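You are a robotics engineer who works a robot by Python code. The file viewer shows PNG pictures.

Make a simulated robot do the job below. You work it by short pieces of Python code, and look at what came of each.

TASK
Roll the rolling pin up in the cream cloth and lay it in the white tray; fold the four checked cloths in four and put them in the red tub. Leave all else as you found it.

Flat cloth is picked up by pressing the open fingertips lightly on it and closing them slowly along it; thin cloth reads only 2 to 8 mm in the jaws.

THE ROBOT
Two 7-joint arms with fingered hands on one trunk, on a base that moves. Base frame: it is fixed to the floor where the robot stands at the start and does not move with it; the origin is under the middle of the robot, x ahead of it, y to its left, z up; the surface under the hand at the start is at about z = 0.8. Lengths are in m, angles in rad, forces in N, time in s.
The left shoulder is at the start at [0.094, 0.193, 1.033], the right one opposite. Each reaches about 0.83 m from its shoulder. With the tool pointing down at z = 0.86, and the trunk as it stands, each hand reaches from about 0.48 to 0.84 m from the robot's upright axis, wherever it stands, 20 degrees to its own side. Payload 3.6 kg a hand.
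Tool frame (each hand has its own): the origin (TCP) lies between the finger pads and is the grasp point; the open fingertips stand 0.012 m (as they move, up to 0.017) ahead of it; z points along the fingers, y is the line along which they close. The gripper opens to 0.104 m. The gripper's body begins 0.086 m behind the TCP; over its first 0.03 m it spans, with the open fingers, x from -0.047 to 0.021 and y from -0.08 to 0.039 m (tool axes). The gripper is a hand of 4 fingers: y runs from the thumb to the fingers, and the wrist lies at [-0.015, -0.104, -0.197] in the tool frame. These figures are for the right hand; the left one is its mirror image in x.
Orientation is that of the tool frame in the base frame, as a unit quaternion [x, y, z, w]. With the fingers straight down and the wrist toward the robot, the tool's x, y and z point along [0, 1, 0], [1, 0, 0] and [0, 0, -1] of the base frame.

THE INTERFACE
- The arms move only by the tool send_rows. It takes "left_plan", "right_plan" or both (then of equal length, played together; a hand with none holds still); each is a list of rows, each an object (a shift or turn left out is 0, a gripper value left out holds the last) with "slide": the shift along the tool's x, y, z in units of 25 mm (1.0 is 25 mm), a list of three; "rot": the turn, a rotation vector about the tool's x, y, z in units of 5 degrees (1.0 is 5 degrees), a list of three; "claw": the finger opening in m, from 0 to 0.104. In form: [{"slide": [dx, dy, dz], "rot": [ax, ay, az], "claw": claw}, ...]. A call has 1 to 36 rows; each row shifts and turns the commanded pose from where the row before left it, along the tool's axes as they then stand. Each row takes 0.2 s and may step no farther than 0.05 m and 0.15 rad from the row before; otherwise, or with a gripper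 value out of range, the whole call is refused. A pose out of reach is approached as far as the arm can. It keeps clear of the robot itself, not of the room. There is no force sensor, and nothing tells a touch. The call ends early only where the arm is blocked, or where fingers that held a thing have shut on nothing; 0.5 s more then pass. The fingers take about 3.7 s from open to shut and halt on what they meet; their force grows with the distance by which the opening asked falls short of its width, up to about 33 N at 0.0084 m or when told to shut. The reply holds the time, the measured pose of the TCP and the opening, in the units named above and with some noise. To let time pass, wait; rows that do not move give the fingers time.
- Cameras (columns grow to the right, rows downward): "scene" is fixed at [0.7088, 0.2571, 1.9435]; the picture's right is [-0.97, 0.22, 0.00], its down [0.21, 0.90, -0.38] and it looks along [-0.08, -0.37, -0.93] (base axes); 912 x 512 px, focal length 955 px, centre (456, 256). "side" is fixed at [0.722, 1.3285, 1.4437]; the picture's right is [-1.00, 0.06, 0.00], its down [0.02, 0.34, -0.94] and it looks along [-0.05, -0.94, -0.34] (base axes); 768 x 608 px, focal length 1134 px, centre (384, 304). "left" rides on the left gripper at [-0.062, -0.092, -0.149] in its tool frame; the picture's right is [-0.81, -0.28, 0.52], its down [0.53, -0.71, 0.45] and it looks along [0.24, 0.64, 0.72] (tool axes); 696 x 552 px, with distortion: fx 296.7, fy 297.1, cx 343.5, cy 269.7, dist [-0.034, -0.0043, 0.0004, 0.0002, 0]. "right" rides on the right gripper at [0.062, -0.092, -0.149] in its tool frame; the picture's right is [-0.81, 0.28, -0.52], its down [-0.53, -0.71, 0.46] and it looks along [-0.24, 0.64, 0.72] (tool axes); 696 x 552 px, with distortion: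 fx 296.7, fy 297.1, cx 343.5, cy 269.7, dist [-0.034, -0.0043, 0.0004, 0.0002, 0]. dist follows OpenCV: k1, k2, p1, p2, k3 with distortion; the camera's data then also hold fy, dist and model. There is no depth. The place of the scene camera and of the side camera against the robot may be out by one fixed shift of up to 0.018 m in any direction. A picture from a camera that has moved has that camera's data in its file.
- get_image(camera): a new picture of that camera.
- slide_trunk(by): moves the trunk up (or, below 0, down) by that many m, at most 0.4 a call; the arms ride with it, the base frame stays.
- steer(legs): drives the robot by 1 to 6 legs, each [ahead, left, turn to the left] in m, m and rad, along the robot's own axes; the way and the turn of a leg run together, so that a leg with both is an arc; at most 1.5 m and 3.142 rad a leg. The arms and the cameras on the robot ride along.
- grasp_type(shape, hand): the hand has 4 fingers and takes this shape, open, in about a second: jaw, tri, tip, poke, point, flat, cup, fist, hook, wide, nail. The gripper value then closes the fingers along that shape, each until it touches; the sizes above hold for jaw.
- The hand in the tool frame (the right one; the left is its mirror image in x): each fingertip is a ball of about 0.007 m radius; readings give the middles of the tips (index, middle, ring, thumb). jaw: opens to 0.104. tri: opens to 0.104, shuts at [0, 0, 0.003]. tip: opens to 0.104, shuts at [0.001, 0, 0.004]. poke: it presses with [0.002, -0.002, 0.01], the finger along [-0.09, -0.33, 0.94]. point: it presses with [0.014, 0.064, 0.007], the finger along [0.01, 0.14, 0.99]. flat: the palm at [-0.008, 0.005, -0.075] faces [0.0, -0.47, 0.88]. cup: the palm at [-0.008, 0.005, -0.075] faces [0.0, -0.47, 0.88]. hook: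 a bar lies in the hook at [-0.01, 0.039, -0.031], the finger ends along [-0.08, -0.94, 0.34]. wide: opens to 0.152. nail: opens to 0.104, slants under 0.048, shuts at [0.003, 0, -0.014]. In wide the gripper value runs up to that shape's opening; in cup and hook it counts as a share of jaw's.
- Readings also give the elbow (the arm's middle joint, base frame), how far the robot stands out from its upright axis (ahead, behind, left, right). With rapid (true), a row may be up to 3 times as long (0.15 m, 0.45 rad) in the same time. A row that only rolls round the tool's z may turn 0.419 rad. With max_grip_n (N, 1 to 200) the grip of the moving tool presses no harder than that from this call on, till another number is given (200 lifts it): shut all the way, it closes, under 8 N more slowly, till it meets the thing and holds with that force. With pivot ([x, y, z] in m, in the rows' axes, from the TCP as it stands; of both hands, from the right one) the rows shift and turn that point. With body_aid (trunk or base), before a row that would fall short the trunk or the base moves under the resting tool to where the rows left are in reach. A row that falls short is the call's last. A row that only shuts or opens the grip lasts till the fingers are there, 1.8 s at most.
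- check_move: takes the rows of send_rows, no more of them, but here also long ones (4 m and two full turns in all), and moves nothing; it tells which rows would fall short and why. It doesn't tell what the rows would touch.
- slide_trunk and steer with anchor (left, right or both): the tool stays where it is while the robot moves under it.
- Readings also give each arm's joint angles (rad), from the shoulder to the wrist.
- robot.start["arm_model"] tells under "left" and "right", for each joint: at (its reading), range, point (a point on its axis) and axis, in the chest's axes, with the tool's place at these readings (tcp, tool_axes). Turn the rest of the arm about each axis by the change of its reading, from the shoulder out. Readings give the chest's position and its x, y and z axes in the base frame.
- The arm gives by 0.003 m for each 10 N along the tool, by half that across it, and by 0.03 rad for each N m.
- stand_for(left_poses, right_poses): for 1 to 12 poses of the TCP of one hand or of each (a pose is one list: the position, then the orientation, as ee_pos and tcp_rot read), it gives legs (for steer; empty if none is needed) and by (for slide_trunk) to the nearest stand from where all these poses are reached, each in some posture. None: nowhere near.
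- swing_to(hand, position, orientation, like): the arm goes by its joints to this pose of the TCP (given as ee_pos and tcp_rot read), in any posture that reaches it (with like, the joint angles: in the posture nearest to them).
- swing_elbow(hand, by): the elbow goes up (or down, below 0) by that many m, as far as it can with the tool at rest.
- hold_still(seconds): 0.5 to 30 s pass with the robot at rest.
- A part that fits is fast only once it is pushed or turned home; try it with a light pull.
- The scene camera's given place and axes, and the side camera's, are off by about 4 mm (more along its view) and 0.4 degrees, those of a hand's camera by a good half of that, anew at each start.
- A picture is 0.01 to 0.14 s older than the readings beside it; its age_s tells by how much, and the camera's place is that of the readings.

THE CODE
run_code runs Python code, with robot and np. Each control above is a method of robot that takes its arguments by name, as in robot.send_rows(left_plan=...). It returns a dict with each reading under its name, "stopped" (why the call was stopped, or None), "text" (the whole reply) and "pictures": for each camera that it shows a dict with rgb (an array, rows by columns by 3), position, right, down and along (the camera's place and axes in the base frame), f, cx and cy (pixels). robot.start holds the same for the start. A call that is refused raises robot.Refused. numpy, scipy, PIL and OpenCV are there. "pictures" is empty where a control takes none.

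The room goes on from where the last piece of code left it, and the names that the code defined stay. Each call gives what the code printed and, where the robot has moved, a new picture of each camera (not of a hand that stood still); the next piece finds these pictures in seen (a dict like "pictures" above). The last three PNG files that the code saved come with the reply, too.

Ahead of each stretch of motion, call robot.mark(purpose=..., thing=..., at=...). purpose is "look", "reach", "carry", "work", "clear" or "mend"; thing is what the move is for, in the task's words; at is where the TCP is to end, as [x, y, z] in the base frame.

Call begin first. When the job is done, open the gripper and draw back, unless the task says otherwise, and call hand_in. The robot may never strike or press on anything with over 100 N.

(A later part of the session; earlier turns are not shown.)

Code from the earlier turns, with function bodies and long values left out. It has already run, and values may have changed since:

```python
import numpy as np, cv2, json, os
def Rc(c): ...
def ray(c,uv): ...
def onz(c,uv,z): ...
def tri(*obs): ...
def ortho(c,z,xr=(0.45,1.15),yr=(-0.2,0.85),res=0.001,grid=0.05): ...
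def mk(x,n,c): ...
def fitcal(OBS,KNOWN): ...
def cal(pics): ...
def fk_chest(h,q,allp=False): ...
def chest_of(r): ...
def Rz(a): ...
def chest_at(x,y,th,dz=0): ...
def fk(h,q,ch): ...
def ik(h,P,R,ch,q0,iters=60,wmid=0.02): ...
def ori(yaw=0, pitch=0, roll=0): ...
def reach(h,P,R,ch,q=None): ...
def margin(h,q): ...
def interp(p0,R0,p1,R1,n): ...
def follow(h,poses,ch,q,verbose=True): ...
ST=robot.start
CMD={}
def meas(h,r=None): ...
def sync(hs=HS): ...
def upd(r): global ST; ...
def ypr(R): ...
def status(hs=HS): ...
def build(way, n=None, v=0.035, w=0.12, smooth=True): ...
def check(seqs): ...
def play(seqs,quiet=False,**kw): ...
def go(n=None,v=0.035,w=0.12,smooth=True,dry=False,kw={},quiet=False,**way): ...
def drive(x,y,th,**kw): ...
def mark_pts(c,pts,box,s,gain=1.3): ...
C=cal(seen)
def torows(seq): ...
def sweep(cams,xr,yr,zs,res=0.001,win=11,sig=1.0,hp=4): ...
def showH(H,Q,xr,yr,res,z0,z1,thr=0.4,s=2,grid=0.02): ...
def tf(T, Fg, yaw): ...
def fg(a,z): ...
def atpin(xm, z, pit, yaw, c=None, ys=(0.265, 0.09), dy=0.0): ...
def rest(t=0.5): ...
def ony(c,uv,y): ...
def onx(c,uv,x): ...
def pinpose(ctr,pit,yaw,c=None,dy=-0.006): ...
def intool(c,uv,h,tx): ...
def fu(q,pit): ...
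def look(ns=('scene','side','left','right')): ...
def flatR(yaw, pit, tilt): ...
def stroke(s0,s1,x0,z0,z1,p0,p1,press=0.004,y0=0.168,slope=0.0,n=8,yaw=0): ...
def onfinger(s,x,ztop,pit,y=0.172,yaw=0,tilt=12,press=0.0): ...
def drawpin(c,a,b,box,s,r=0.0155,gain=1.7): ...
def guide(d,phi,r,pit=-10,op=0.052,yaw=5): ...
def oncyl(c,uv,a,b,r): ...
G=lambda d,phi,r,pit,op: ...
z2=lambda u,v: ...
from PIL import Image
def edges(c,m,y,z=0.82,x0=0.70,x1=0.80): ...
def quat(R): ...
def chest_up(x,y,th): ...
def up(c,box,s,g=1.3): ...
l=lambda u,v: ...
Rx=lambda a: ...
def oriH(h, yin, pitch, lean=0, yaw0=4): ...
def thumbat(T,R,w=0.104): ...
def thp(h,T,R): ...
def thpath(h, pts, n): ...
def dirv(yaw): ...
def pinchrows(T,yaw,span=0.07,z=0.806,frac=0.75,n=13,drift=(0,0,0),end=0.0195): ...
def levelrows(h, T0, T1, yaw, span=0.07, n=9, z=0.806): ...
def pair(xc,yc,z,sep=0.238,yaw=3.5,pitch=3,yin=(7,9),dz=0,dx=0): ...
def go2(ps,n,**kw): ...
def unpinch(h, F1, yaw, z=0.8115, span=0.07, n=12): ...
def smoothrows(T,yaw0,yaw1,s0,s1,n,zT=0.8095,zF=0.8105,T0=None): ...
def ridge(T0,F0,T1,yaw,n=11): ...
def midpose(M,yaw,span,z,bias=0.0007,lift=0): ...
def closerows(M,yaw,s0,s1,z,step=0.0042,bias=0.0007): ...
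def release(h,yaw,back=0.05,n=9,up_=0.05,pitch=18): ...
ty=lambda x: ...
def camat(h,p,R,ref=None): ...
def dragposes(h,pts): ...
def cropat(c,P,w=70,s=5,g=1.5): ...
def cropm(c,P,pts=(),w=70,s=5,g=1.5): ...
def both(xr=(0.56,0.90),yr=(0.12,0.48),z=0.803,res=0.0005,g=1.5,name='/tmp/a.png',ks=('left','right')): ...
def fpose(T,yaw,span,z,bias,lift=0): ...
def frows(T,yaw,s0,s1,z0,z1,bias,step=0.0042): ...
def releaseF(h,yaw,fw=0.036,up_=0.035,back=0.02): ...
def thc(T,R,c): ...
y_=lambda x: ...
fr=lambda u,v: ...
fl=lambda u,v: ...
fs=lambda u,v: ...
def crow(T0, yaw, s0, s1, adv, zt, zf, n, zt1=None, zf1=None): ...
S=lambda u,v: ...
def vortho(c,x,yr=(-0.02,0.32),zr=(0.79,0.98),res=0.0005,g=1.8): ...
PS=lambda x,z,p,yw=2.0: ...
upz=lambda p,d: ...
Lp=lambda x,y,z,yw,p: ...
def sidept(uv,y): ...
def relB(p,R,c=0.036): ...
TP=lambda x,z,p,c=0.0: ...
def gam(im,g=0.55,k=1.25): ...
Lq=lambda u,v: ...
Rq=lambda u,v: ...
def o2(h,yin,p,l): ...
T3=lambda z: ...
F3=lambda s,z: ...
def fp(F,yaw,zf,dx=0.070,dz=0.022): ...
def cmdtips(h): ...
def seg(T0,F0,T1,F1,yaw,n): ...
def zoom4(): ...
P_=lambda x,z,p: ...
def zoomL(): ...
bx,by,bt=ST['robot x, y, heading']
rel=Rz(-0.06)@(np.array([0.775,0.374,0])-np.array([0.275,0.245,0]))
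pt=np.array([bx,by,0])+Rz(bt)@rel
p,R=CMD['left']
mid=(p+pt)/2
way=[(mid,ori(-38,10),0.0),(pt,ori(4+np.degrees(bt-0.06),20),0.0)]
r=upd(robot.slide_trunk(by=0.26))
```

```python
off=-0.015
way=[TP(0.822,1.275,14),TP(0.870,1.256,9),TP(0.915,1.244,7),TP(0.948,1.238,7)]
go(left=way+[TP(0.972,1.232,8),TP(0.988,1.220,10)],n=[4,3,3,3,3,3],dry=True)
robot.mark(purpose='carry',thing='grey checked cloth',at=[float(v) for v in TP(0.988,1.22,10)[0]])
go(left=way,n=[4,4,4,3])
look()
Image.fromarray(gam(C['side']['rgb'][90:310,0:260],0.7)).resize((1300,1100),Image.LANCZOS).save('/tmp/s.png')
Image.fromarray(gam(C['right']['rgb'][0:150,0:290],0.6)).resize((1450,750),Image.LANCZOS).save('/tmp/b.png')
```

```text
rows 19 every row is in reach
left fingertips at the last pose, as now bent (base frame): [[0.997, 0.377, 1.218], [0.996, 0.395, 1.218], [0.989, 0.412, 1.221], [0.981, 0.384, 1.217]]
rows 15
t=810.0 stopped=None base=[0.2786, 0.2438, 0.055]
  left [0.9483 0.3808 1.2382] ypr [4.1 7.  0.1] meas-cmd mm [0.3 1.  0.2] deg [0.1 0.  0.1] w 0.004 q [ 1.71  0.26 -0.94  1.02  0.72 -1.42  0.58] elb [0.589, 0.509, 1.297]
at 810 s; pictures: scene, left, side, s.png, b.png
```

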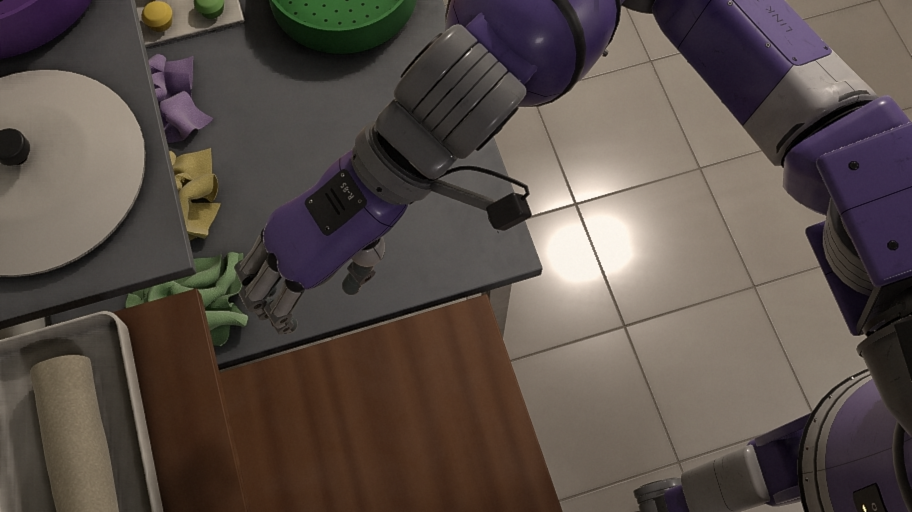

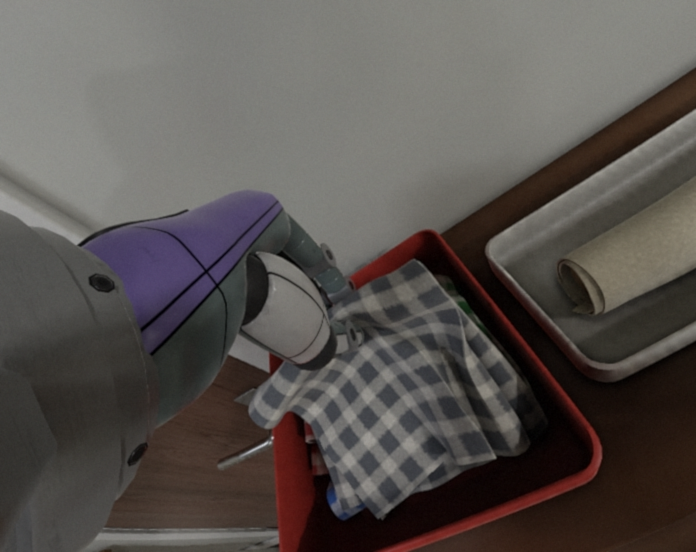

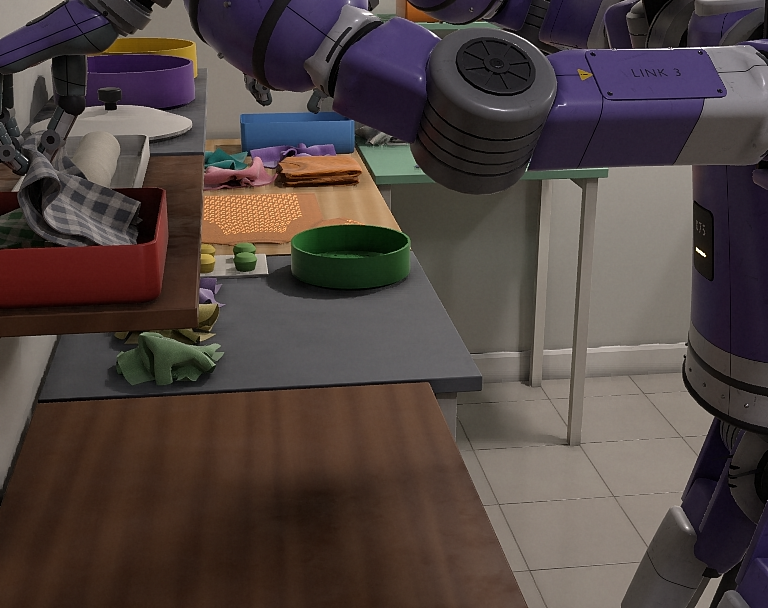

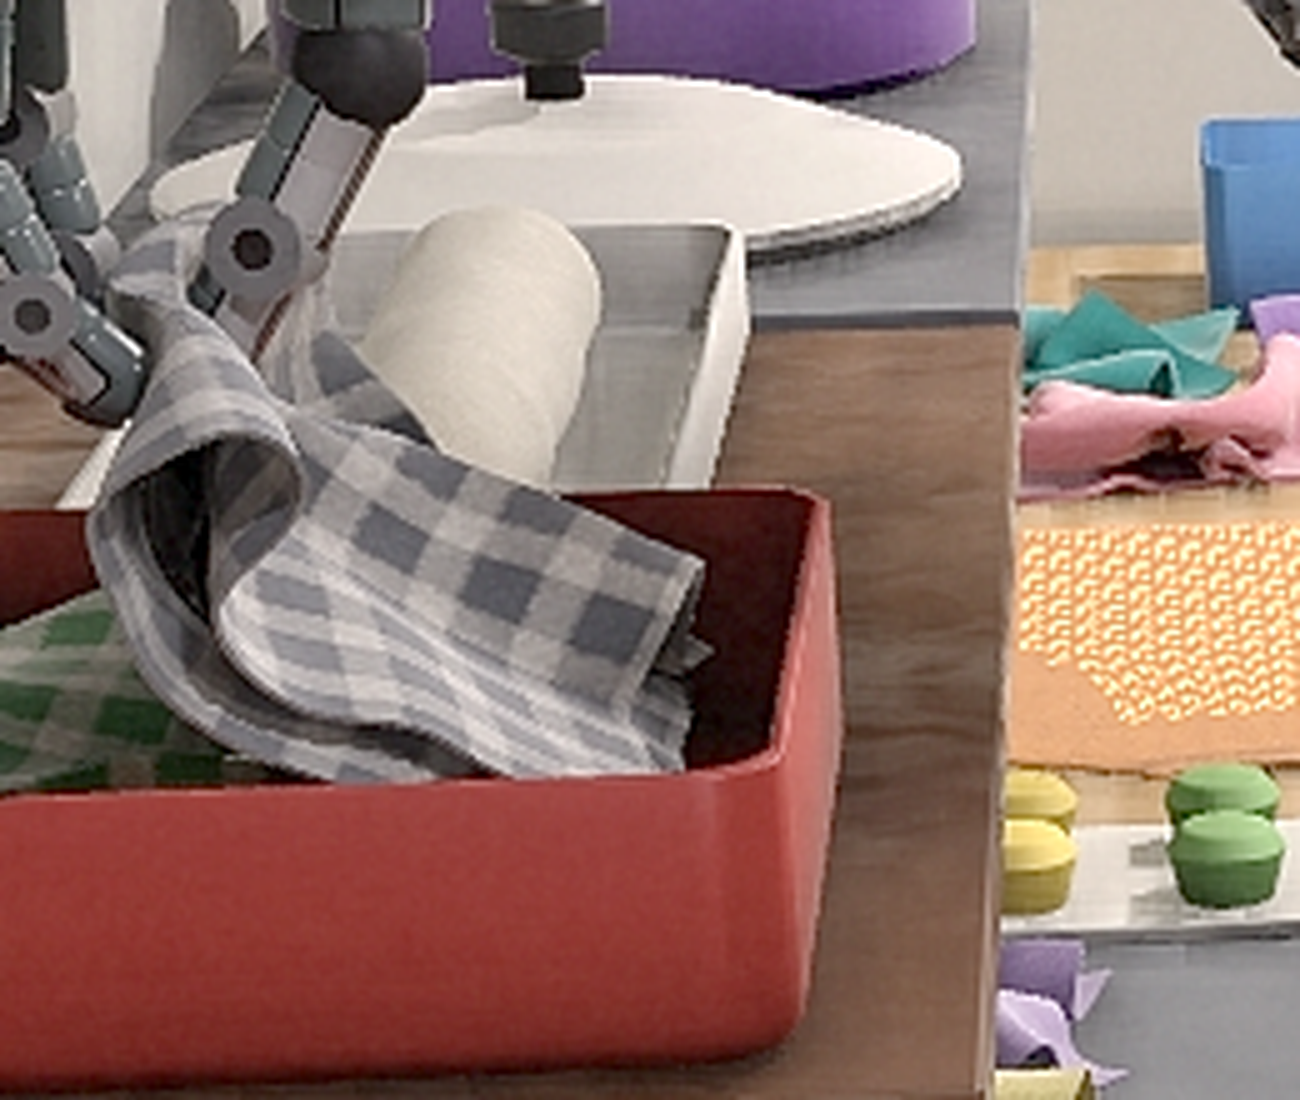

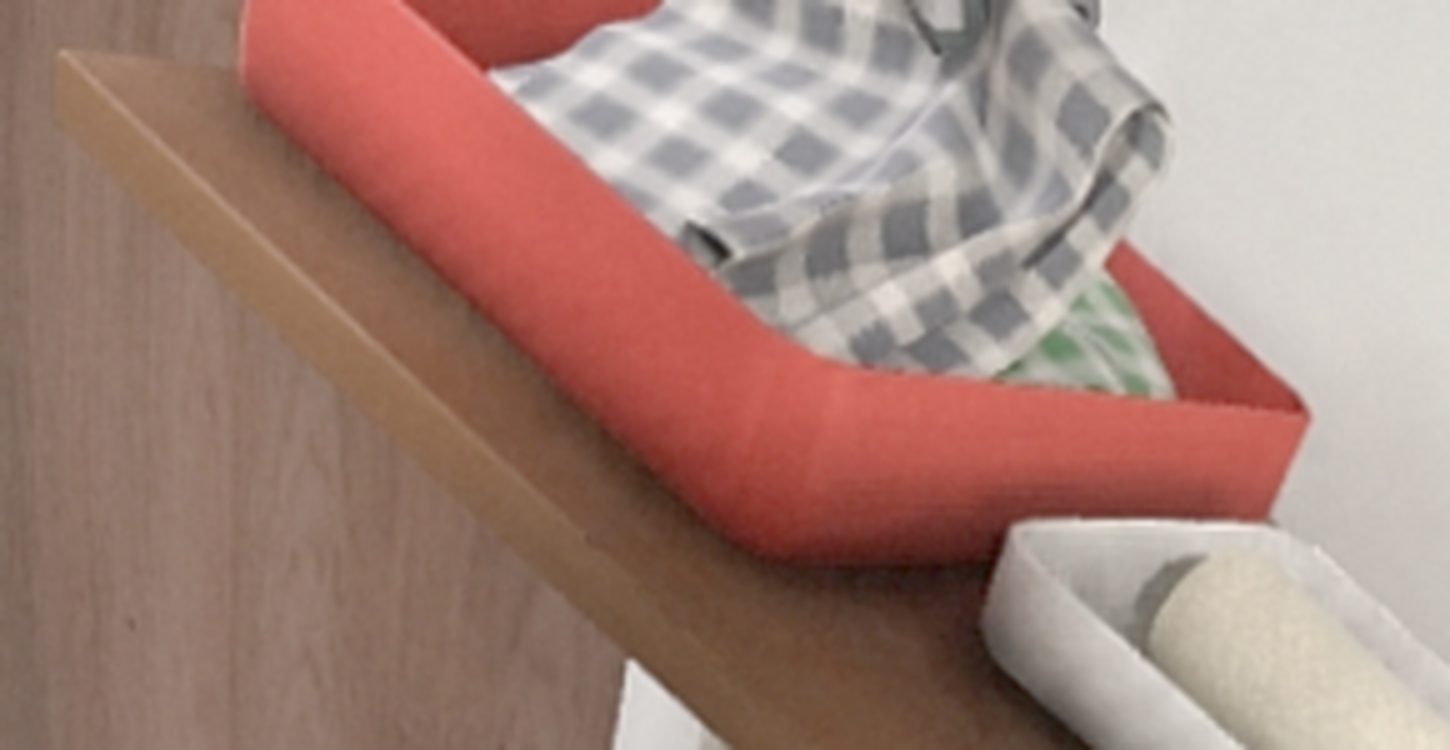

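```python
way=[TP(0.968,1.226,7),TP(0.982,1.210,8)]
go(left=way,n=[3,4],dry=True)
go(left=way,n=[3,4])
look()
Image.fromarray(gam(C['side']['rgb'][120:310,0:200],0.7)).resize((1200,1140),Image.LANCZOS).save('/tmp/s.png')
Image.fromarray(gam(C['right']['rgb'][0:150,0:290],0.6)).resize((1450,750),Image.LANCZOS).save('/tmp/b.png')
```

```text
rows 7 every row is in reach
left fingertips at the last pose, as now bent (base frame): [[0.991, 0.377, 1.207], [0.99, 0.395, 1.207], [0.983, 0.411, 1.211], [0.975, 0.384, 1.207]]
rows 7
t=811.8 stopped=None base=[0.2786, 0.2438, 0.055]
  left [0.9819 0.3838 1.2103] ypr [ 4.2  7.9 -0.2] meas-cmd mm [-0.1  1.4  0.3] deg [-0.2  0.1  0.2] w 0.004 q [ 1.71  0.18 -0.94  0.8   0.7  -1.26  0.5 ] elb [0.594, 0.484, 1.297]
at 815 s; pictures: scene, left, side, s.png, b.png
```

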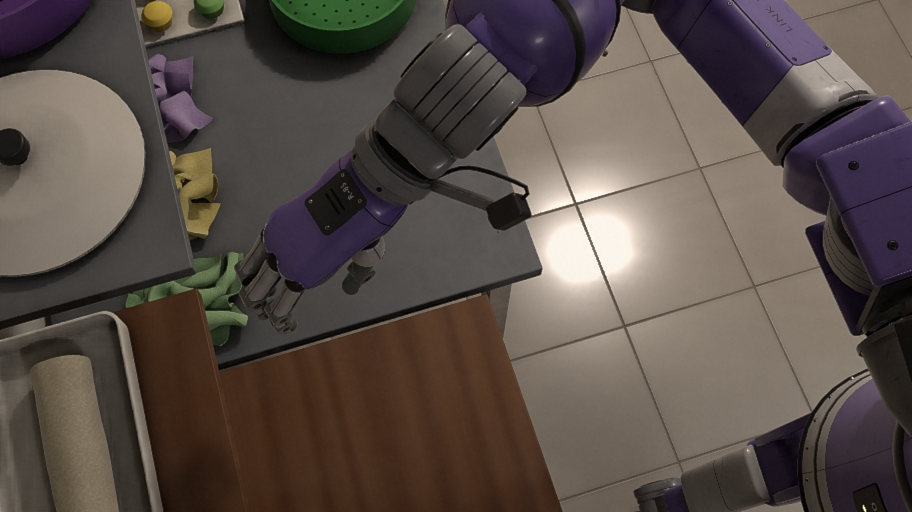

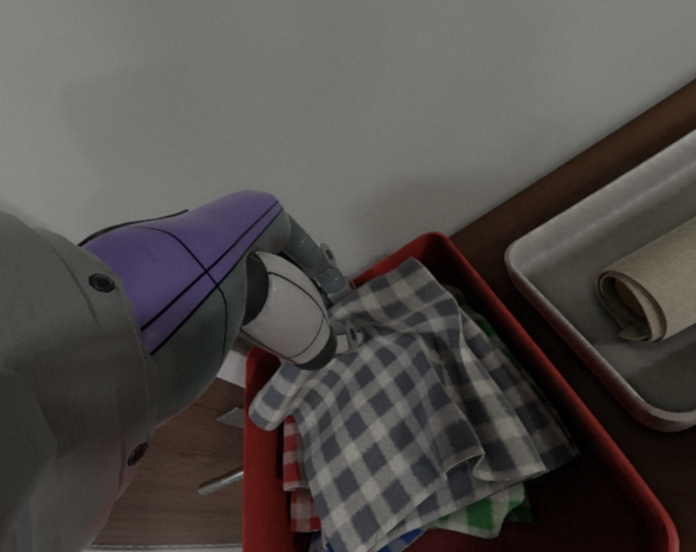

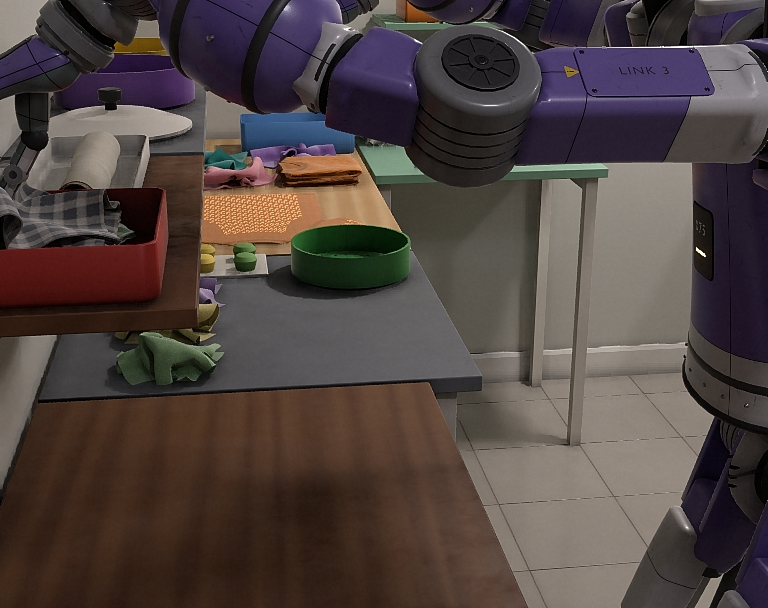

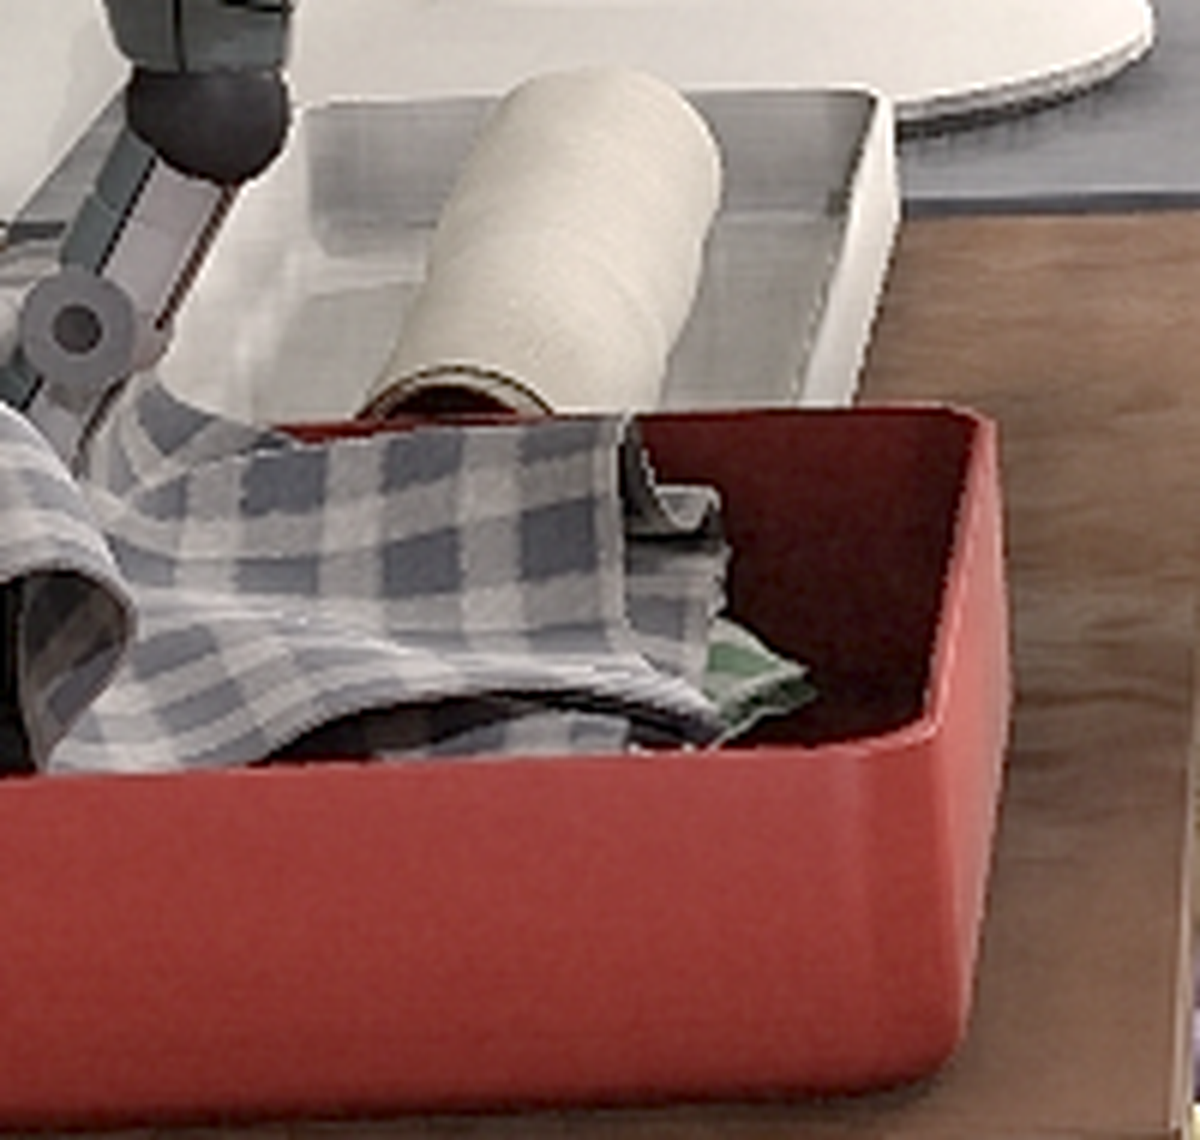

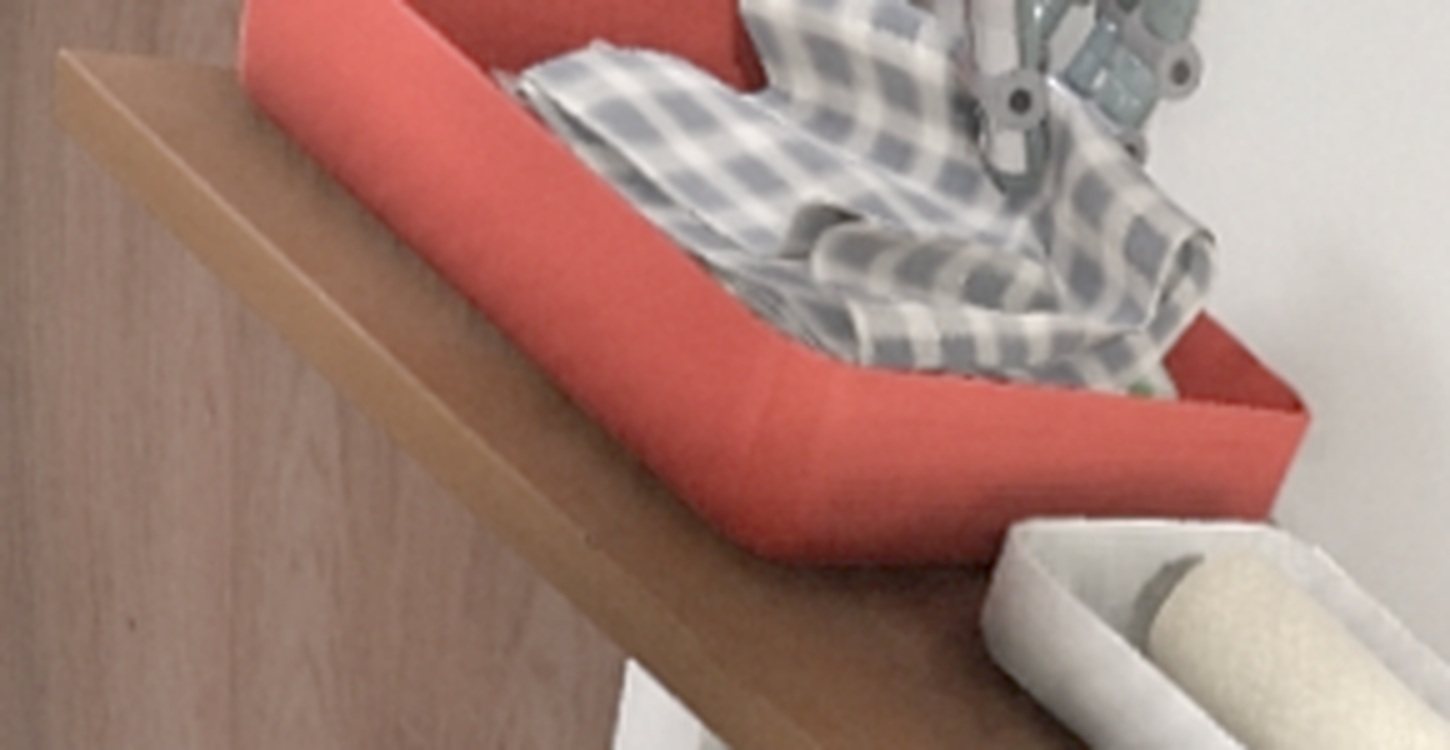

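```python
way=[TP(0.998,1.210,12,0.034),TP(0.998,1.212,12,0.036),TP(0.996,1.248,14,0.038)]
go(left=way,n=[6,2,4],dry=True)
robot.mark(purpose='clear',thing='grey checked cloth',at=[float(v) for v in way[-1][0]])
go(left=way,n=[6,2,4],kw=dict(max_grip_n=200))
look()
Image.fromarray(gam(C['side']['rgb'][120:310,0:200],0.7)).resize((1200,1140),Image.LANCZOS).save('/tmp/s.png')
Image.fromarray(gam(C['right']['rgb'][0:150,0:290],0.6)).resize((1450,750),Image.LANCZOS).save('/tmp/b.png')
Image.fromarray(gam(C['left']['rgb'][200:552,200:640],0.6)).resize((1320,1056),Image.LANCZOS).save('/tmp/h.png')
```

```text
rows 12 every row is in reach
left fingertips at the last pose, as now bent (base frame): [[1.005, 0.378, 1.246], [1.005, 0.396, 1.246], [0.997, 0.412, 1.249], [0.989, 0.385, 1.244]]
rows 12
t=821.9 stopped=None base=[0.2786, 0.2439, 0.055]
  left [0.9962 0.3843 1.2479] ypr [ 4.  13.7  0.1] meas-cmd mm [ 0.2  0.9 -0.1] deg [0.1 0.3 0. ] w 0.0383 q [ 1.76  0.18 -0.98  0.79  0.69 -1.2   0.52] elb [0.593, 0.484, 1.313]
at 822 s; pictures: scene, left, side, s.png, b.png, h.png
```

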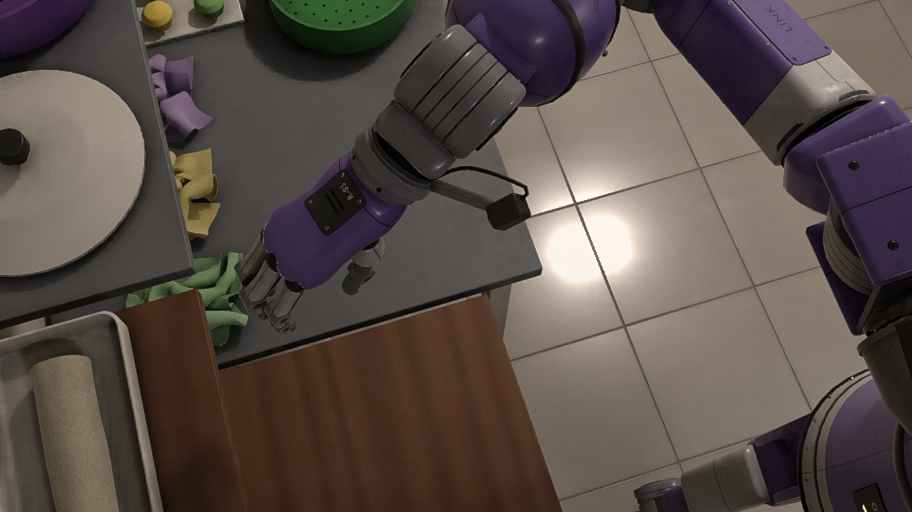

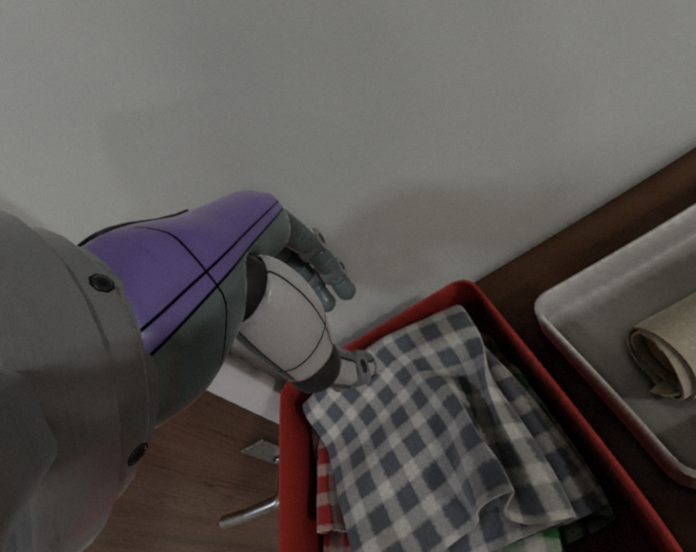

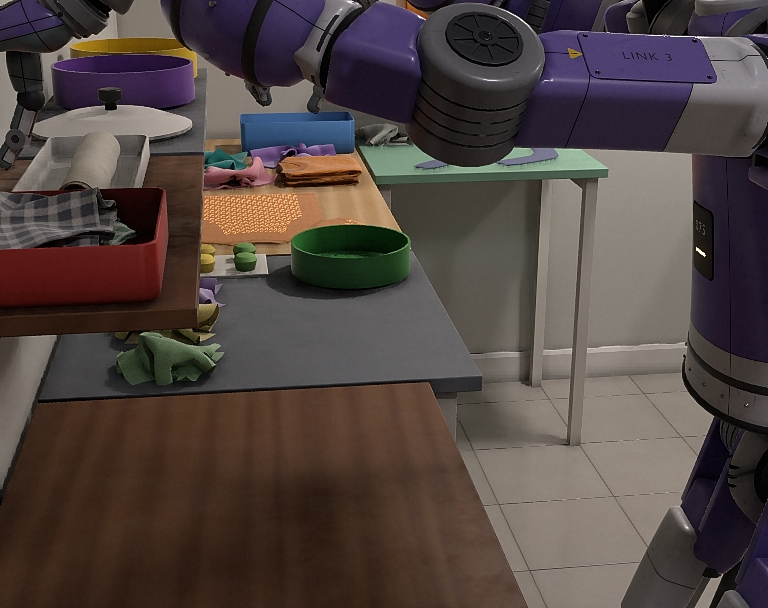

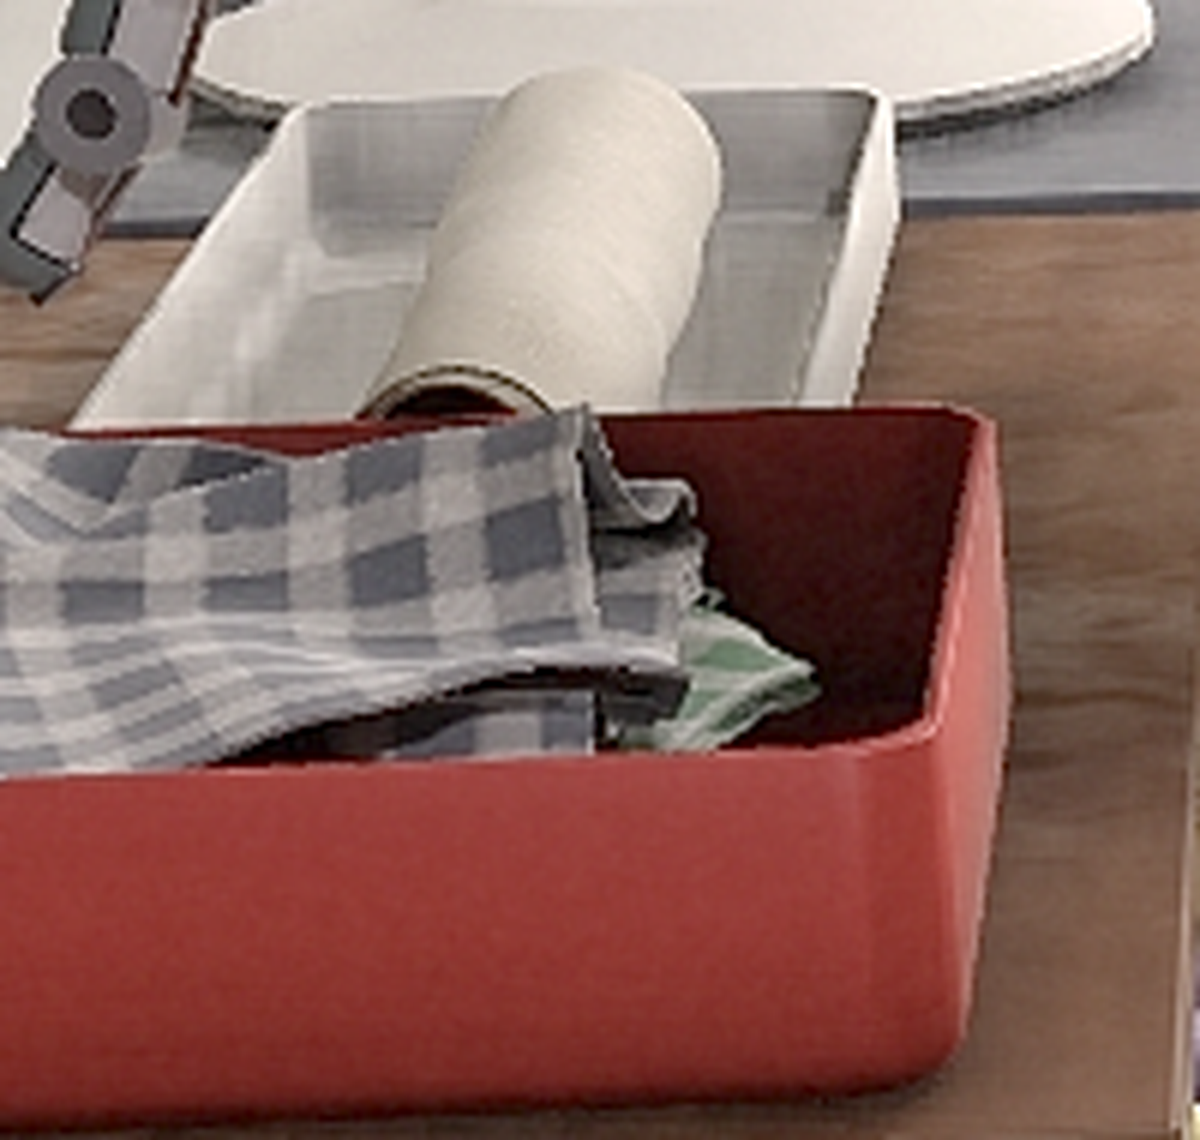

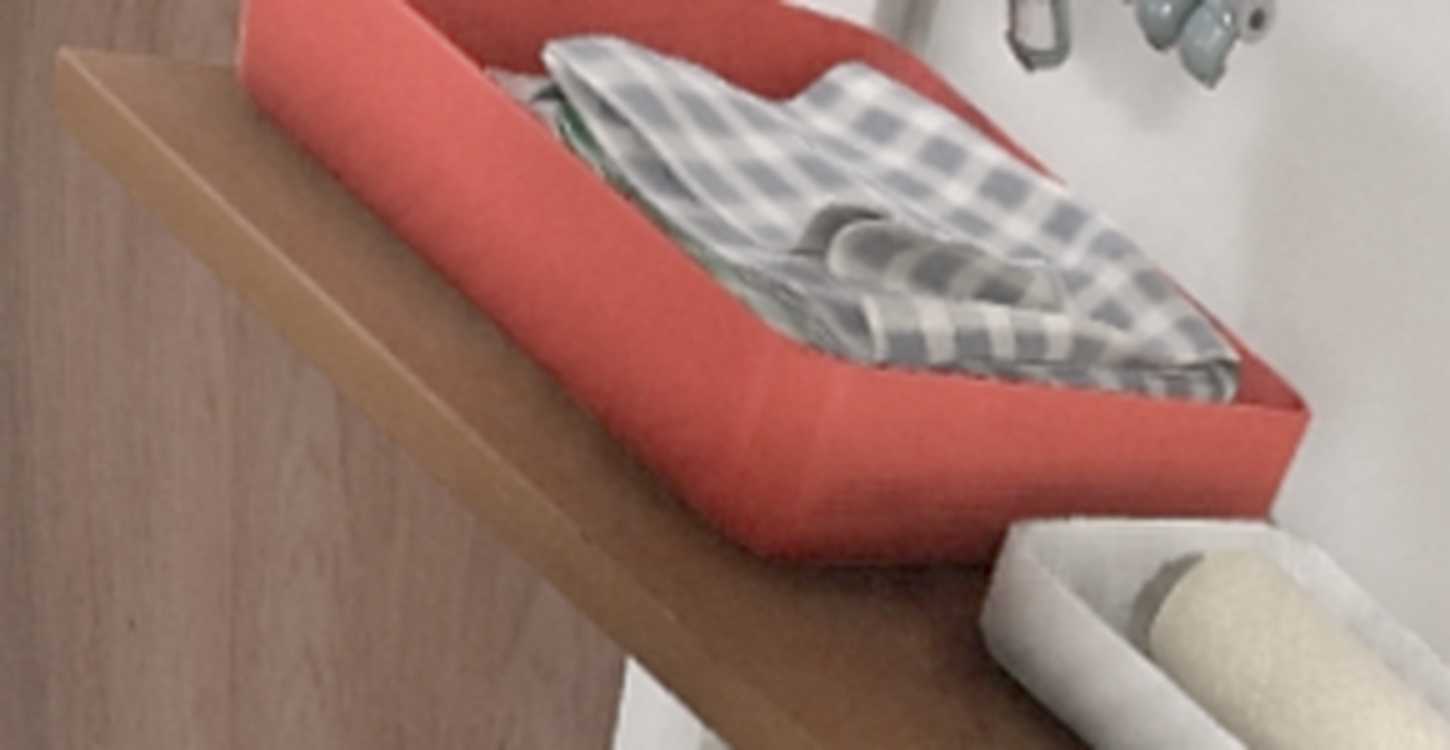

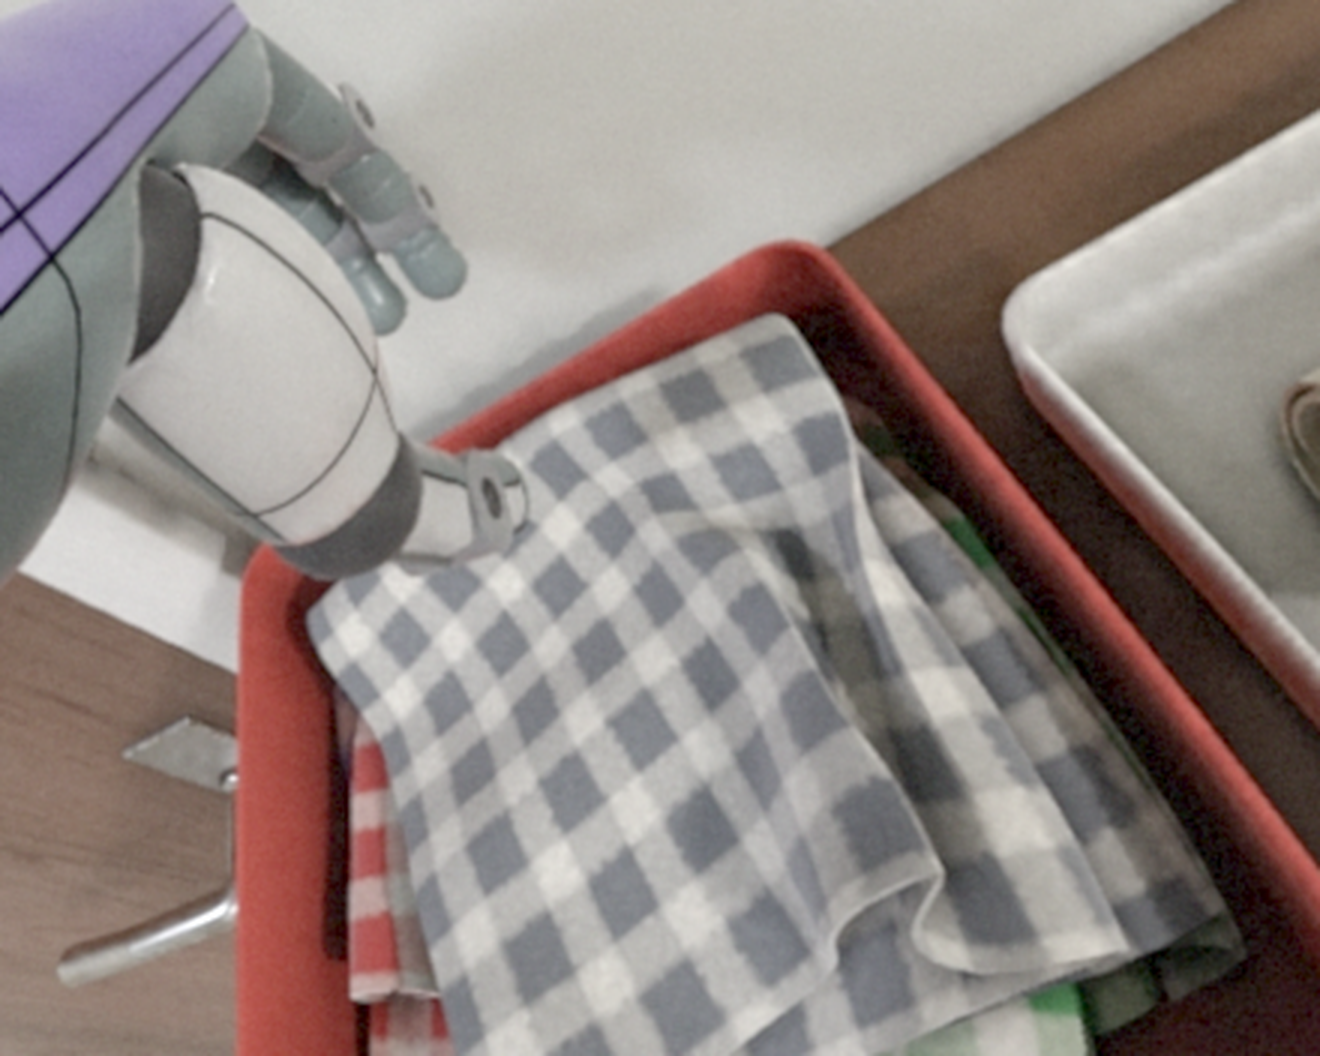

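```python
Ck1={k:dict(v) for k,v in C.items()}
way=[(np.array([0.95,0.42,1.272]),ori(0,13),0.06),(np.array([0.86,0.465,1.272]),ori(-4,12),0.104)]
robot.mark(purpose='clear',thing='grey checked cloth',at=[0.86,0.465,1.272])
go(left=way,n=[4,6])
look()
Ck2={k:dict(v) for k,v in C.items()}
im,o=cropm(C['left'],np.array([0.94,0.39,1.19]),(),w=130,s=4,g=1.7);Image.fromarray(im).save('/tmp/h.png');print(o)
Image.fromarray(np.clip(np.hstack([ortho(c,1.192,(0.83,1.06),(0.28,0.51),0.0003) for c in (Ck1['left'],Ck2['left'])])*1.7,0,255).astype(np.uint8)).save('/tmp/a.png')
```

```text
rows 10
t=824.4 stopped=None base=[0.2786, 0.2438, 0.055]
  left [0.8599 0.466  1.2716] ypr [-3.9 12.3  0. ] meas-cmd mm [-0.1  1.  -0.4] deg [-0.  -0.3  0.1] w 0.0975 q [ 1.61  0.7  -0.83  1.6   0.93 -1.49  0.54] elb [0.528, 0.632, 1.275]
(309, 132)
at 825 s; pictures: scene, left, side, h.png, a.png
```

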